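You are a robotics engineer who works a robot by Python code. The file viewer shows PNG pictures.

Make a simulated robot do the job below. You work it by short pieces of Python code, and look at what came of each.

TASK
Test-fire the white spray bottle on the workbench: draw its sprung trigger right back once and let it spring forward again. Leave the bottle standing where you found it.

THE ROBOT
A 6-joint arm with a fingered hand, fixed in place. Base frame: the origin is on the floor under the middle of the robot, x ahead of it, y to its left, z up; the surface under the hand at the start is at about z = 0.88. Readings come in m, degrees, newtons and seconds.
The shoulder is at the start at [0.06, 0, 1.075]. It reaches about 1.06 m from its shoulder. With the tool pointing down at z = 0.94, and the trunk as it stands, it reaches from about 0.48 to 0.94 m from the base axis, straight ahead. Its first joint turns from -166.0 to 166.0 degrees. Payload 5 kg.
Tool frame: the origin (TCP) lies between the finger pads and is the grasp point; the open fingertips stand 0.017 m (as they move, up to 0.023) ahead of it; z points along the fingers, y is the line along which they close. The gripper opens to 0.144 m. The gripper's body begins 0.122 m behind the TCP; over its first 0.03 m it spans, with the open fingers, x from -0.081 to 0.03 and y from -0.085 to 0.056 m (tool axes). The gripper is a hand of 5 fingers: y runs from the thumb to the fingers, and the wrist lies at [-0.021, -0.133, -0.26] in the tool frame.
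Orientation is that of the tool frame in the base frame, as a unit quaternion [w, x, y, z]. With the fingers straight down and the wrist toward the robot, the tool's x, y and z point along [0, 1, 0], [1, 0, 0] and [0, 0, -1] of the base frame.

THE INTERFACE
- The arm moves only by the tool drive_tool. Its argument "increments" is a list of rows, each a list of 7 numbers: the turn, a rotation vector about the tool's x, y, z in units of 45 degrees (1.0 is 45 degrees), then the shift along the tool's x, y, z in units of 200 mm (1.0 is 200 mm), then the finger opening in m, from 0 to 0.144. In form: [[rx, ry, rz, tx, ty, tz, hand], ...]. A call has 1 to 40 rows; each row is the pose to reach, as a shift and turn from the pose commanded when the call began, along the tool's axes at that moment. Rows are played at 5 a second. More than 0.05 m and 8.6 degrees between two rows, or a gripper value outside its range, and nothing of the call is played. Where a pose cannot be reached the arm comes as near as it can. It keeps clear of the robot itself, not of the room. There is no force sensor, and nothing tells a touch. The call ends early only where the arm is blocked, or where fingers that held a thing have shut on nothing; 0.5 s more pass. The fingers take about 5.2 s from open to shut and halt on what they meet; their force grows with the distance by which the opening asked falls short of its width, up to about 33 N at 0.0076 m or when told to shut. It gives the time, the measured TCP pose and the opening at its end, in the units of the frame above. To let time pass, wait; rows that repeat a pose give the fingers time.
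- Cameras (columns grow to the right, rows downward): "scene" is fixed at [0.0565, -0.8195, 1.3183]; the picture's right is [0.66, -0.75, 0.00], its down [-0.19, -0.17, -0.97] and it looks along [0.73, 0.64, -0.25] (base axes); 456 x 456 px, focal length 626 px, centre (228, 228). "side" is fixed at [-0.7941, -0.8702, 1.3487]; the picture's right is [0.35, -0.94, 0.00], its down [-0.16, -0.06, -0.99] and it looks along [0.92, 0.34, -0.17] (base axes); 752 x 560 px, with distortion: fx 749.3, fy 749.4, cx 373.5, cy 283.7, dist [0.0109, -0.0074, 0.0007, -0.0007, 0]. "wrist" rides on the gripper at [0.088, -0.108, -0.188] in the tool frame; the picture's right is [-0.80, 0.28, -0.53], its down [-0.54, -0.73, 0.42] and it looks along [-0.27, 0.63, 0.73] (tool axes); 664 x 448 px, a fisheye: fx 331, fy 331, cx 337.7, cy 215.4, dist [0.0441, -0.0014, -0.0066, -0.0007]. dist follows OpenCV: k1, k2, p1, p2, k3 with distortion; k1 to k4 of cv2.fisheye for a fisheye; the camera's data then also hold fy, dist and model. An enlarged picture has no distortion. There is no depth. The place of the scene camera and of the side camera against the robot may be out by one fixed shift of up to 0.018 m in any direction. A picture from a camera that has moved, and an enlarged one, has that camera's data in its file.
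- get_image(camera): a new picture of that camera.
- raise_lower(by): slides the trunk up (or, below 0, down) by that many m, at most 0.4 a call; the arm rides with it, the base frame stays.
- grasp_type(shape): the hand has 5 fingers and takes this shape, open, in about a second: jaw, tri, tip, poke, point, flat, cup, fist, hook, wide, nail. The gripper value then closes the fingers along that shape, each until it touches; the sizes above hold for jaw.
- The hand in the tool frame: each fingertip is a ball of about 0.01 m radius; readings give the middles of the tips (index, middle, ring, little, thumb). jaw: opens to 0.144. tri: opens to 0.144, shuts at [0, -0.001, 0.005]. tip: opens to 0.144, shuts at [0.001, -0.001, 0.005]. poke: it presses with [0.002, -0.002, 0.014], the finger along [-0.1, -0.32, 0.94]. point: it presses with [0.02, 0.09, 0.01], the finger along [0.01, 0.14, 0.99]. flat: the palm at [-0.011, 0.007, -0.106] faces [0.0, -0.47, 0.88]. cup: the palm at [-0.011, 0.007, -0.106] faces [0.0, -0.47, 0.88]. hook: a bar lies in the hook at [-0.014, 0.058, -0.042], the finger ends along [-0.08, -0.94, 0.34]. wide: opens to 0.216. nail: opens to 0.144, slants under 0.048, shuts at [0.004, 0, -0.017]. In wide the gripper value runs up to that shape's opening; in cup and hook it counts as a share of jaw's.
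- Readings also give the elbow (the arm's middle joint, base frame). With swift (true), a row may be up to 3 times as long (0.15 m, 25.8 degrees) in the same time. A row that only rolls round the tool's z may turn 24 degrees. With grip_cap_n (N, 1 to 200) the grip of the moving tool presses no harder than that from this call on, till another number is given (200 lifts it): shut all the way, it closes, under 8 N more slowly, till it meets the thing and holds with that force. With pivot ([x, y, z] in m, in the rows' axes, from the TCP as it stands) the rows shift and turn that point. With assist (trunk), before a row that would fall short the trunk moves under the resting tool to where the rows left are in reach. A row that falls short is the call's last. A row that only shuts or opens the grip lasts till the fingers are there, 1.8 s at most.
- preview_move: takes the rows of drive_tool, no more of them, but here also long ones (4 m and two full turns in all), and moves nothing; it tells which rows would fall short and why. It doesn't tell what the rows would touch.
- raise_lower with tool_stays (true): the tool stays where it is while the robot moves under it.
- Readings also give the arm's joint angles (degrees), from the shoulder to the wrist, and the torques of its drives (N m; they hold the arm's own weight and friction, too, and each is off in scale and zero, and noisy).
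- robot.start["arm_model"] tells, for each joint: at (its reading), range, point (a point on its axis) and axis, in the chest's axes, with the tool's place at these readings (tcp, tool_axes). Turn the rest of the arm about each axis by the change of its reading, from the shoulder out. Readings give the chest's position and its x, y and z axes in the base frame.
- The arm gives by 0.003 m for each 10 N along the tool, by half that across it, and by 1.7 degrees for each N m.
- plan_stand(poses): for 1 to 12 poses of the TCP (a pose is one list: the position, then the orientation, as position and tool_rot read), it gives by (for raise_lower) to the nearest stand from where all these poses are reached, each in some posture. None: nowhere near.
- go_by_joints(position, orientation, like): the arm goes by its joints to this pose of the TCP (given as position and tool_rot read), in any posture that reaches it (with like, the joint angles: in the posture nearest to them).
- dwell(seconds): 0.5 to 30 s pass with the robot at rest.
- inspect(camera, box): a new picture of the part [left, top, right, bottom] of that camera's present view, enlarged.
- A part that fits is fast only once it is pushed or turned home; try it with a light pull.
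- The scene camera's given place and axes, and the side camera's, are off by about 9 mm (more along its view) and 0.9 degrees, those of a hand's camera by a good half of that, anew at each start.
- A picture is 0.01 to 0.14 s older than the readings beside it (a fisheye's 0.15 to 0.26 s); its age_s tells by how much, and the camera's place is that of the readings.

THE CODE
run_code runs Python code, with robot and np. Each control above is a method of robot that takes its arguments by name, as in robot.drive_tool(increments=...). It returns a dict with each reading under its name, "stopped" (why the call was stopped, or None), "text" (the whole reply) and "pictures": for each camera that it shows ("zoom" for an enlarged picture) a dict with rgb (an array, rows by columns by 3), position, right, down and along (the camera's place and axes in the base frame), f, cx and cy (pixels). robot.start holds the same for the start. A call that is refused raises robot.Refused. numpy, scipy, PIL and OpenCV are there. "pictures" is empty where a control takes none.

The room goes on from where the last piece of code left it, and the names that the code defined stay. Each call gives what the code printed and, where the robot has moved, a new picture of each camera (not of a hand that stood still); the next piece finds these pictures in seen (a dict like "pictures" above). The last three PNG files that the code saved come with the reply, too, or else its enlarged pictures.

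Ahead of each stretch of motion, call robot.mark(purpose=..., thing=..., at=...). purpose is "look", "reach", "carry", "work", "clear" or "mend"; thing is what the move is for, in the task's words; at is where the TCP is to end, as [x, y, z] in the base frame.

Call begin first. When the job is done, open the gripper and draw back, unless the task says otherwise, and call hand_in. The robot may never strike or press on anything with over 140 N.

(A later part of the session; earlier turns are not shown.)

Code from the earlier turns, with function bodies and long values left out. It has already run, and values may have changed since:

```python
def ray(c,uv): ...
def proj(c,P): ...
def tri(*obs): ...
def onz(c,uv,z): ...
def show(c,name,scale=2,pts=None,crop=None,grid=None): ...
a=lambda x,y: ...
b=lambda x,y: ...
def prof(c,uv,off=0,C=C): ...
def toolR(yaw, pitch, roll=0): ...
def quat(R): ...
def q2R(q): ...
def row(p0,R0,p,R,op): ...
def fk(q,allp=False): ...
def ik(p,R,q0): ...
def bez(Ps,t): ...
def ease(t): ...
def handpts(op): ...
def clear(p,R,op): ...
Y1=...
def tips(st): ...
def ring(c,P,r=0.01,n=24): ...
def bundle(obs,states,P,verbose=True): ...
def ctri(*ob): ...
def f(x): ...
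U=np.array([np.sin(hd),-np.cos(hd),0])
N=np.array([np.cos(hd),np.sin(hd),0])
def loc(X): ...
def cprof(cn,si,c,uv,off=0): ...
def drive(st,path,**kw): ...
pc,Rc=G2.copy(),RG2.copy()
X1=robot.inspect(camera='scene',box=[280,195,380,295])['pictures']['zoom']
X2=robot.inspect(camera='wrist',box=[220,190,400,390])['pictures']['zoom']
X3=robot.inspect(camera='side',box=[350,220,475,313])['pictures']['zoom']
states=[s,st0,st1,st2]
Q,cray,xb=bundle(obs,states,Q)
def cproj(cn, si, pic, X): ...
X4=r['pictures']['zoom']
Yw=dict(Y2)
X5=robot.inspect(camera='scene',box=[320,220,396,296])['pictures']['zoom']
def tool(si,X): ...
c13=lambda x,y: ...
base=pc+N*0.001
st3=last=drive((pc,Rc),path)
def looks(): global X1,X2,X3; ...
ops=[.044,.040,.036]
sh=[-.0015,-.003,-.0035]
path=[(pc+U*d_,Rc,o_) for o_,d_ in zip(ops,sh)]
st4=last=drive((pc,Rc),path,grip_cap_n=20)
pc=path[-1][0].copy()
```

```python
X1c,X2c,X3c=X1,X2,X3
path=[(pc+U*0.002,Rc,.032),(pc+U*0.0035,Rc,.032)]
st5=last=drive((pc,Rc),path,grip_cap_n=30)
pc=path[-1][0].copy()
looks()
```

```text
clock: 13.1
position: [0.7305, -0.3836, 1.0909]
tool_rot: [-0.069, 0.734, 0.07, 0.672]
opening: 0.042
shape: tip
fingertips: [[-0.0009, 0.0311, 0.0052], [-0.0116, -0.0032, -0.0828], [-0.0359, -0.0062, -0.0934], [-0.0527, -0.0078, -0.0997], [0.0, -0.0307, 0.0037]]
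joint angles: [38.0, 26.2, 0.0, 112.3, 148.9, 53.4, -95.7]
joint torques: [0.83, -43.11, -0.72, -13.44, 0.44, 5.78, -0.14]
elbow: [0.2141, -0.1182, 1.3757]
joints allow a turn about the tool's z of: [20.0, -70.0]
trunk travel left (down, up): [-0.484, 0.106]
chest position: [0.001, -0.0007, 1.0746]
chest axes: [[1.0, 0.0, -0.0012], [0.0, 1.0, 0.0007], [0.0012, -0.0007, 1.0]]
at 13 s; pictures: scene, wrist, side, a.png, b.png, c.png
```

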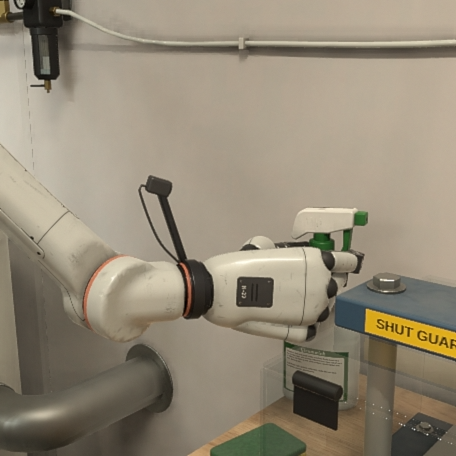

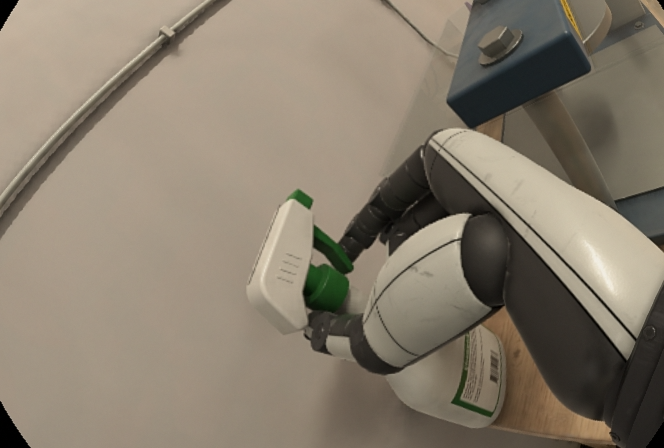

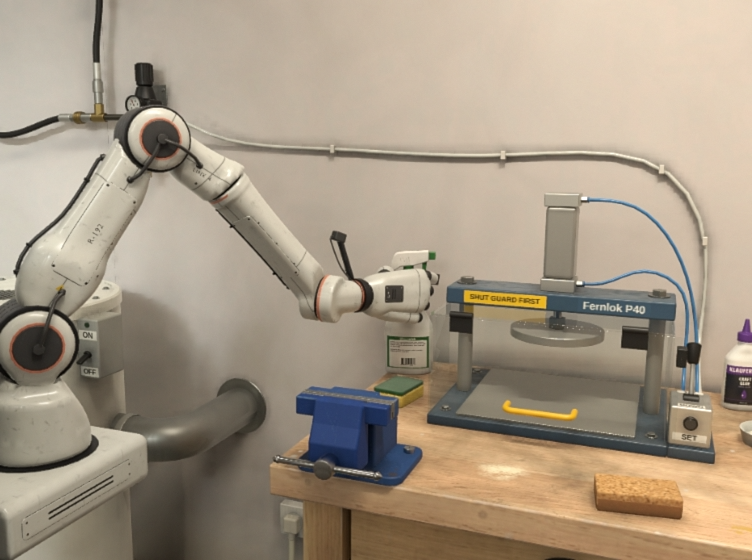

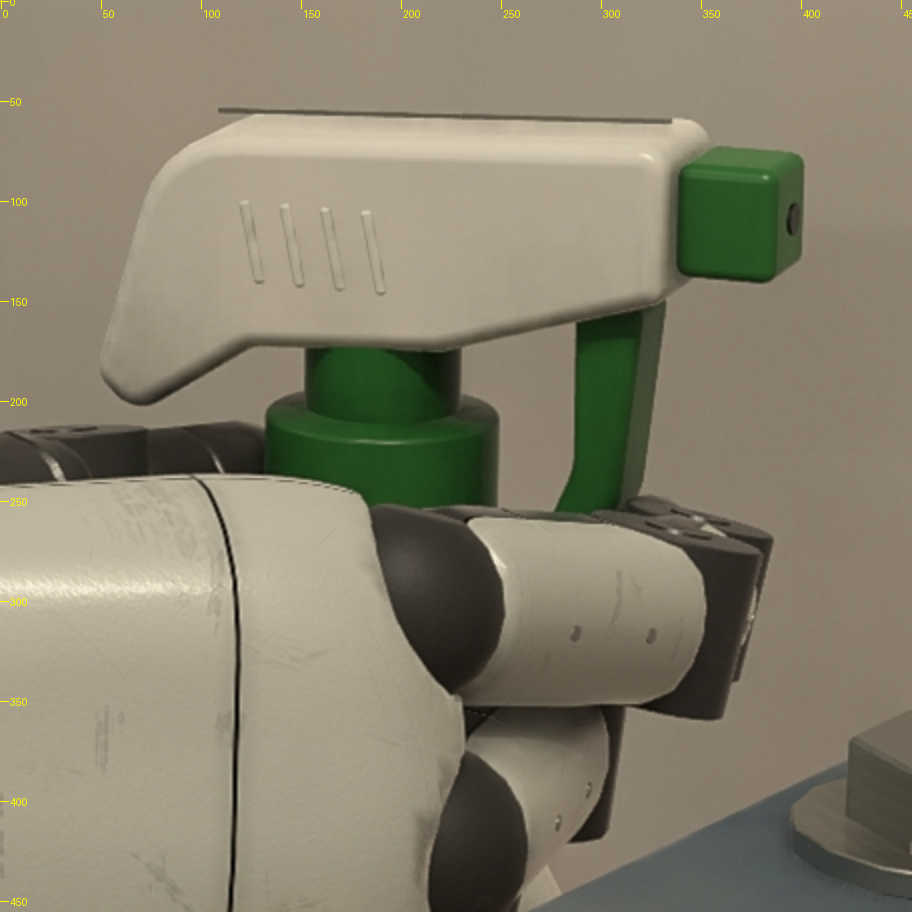

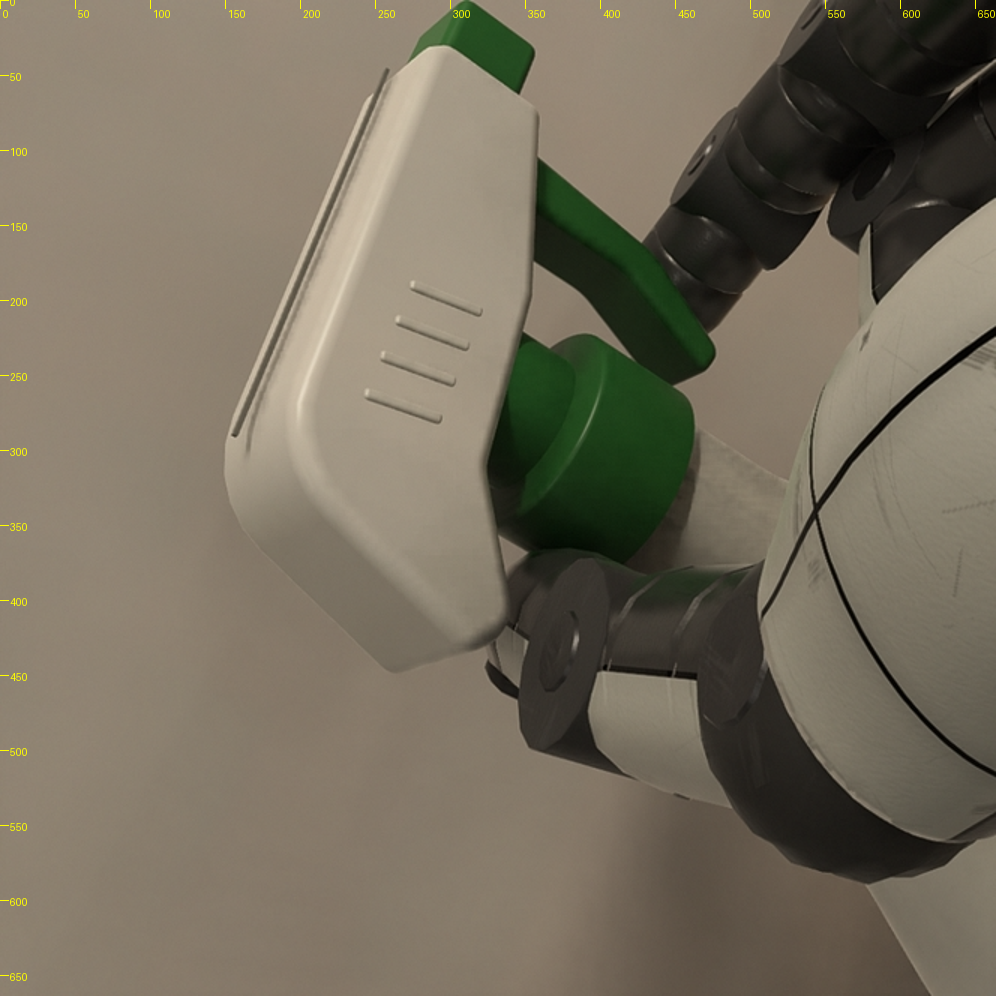

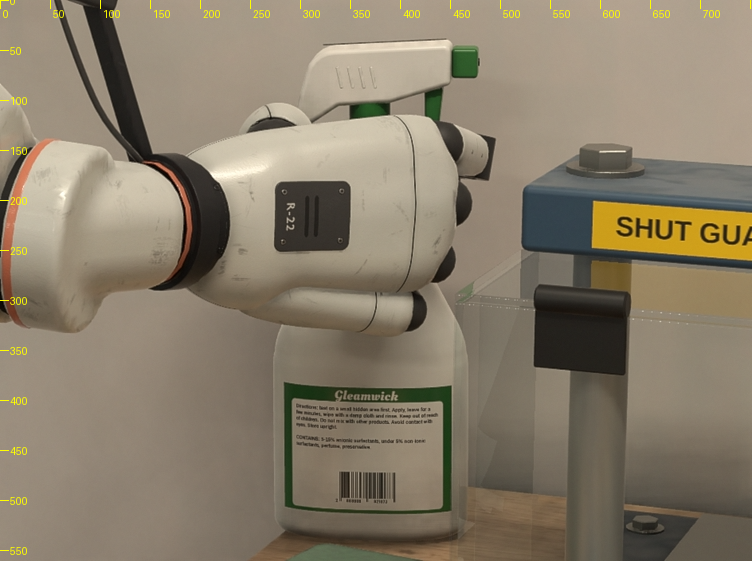

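```python
ops=[.046,.051,.056,.061,.066,.071,.080];sh=[0,.0015,.0045,.007,.008,.008,.008]
path=[(pc+U*d_,Rc,o_) for o_,d_ in zip(ops,sh)]
p1=path[-1][0];END=p1-N*0.085+np.array([0,0.022,0.012])
for i in range(1,9):
    t=ease(i/8)
    path.append((bez([p1,p1-N*0.045,END],t),Rc,min(.095,.080+.005*i)))
print(END,clear(END,Rc,.095))
robot.mark(purpose='clear',thing='white spray bottle',at=[float(v) for v in END])
st6=last=drive((pc,Rc),path)
pc=END.copy()
looks()
```

```text
[ 0.65098062 -0.3900481   1.1025    ] {'guard': 0.032, 'beam': 0.042, 'vise': 0.054, 'cyl': 0.212, 'bottle': 0.085, 'head': 0.065}
clock: 17.6
position: [0.6488, -0.3908, 1.1032]
tool_rot: [-0.065, 0.732, 0.072, 0.674]
opening: 0.0906
shape: tip
fingertips: [[0.0, 0.0561, 0.0043], [-0.0119, -0.006, -0.0664], [-0.0349, -0.0098, -0.0795], [-0.0524, -0.0103, -0.0875], [-0.0002, -0.059, 0.0032]]
joint angles: [45.2, 18.2, 0.0, 122.9, 138.9, 58.5, -92.9]
joint torques: [1.35, -32.96, -0.32, -11.28, 0.29, 4.17, -0.34]
elbow: [0.1641, -0.1058, 1.3981]
joints allow a turn about the tool's z of: [20.0, -70.0]
trunk travel left (down, up): [-0.484, 0.106]
chest position: [0.0005, -0.0006, 1.0747]
chest axes: [[1.0, 0.0, -0.0007], [0.0, 1.0, 0.0007], [0.0007, -0.0007, 1.0]]
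at 18 s; pictures: scene, wrist, side, a.png, b.png, c.png
```

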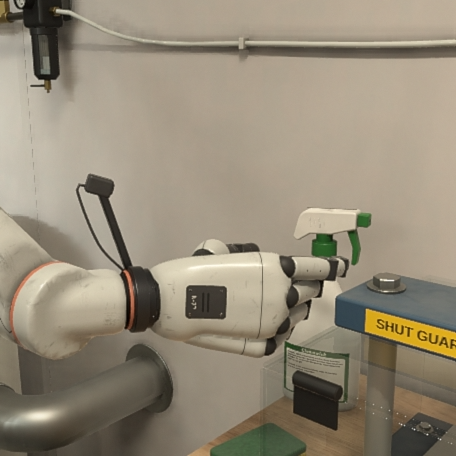

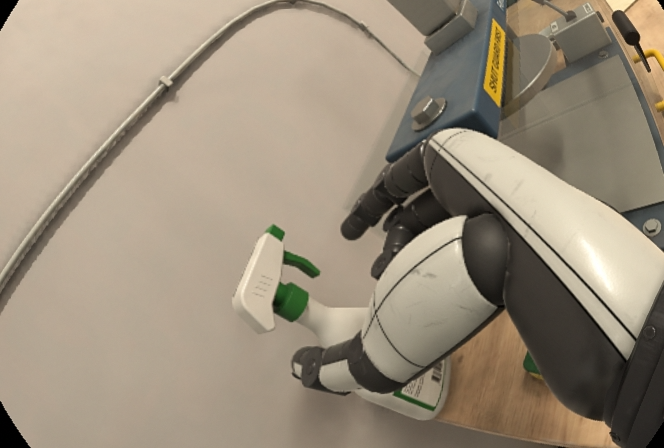

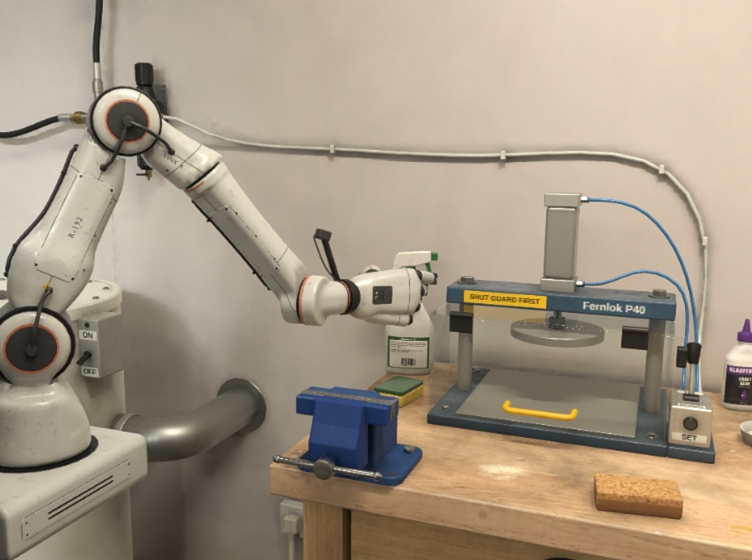

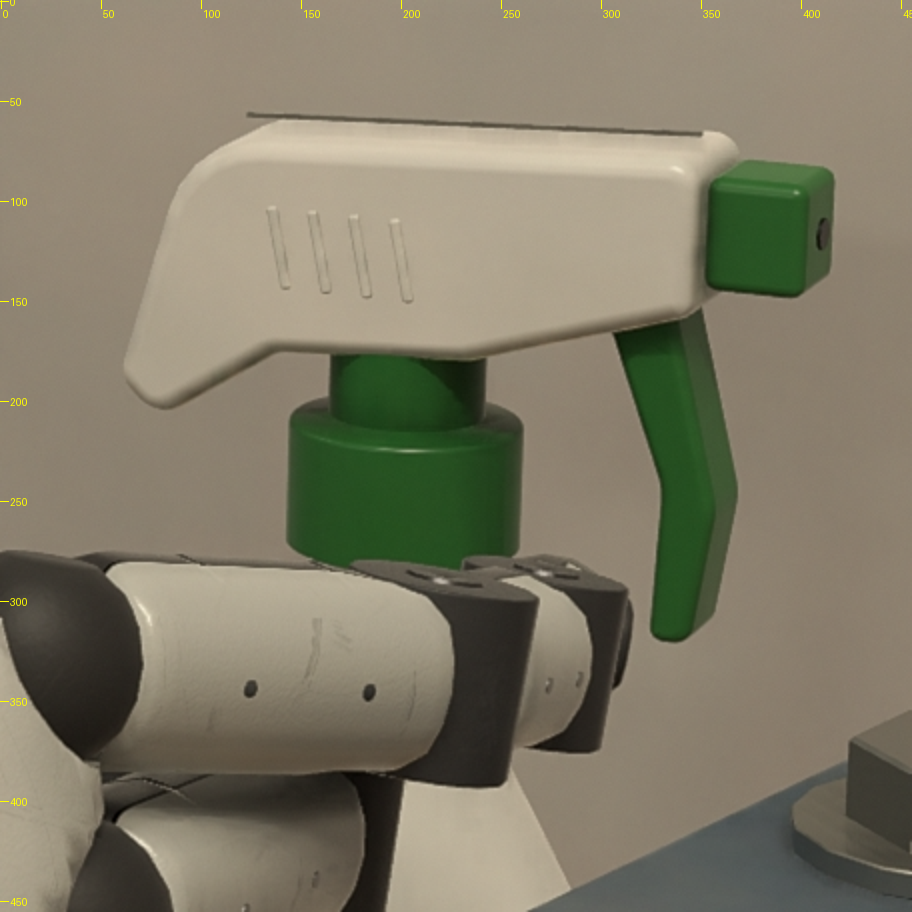

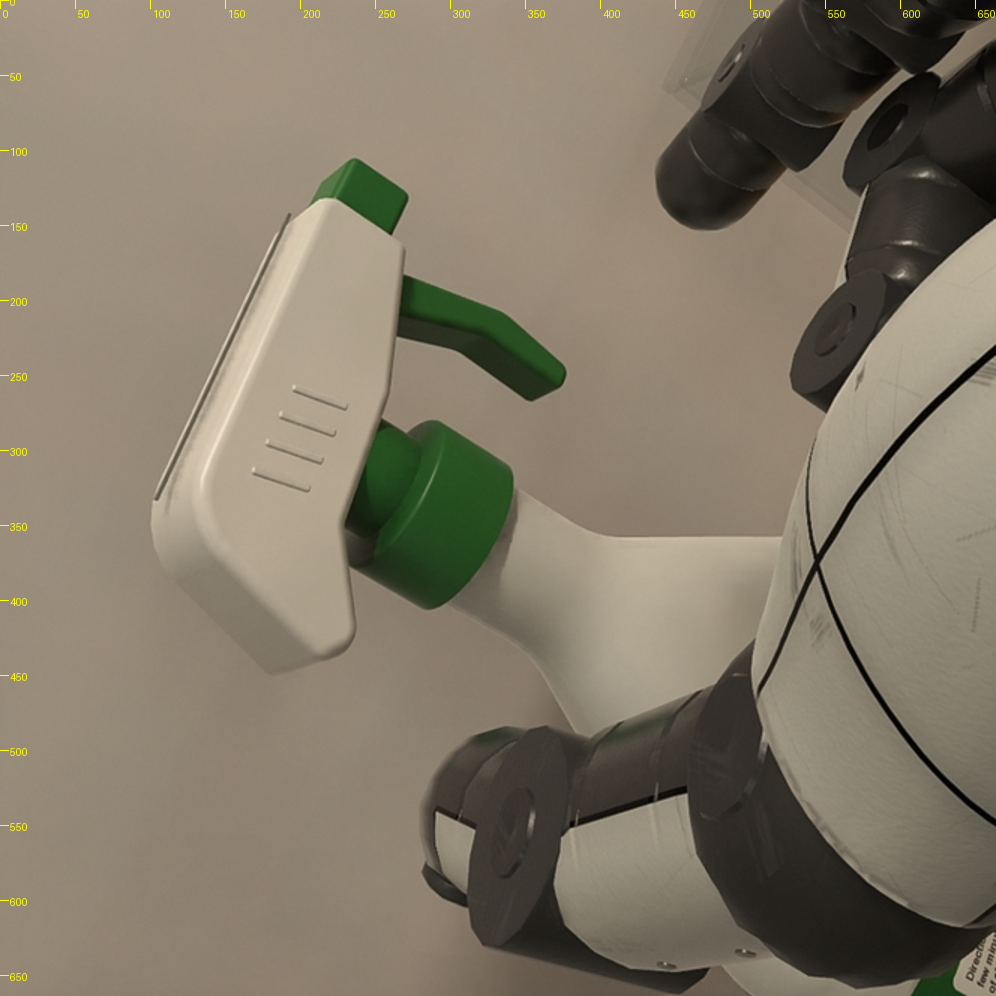

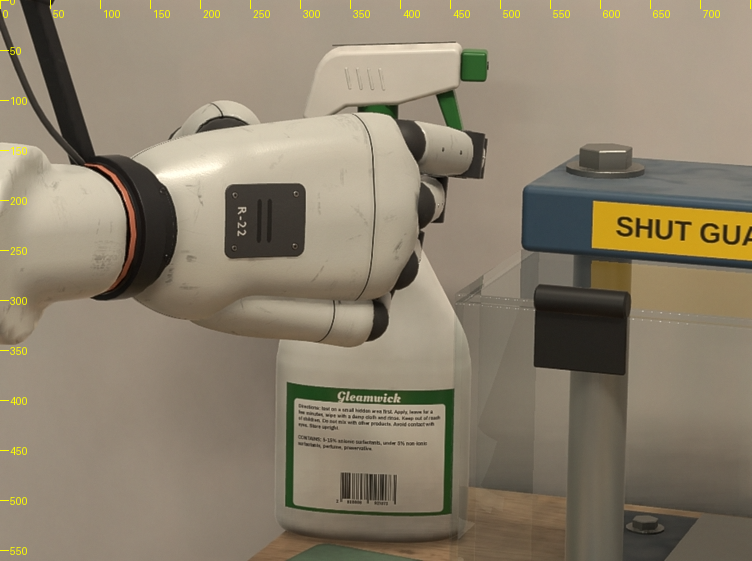

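Request:
hand_in()

```text
Handed in.
```

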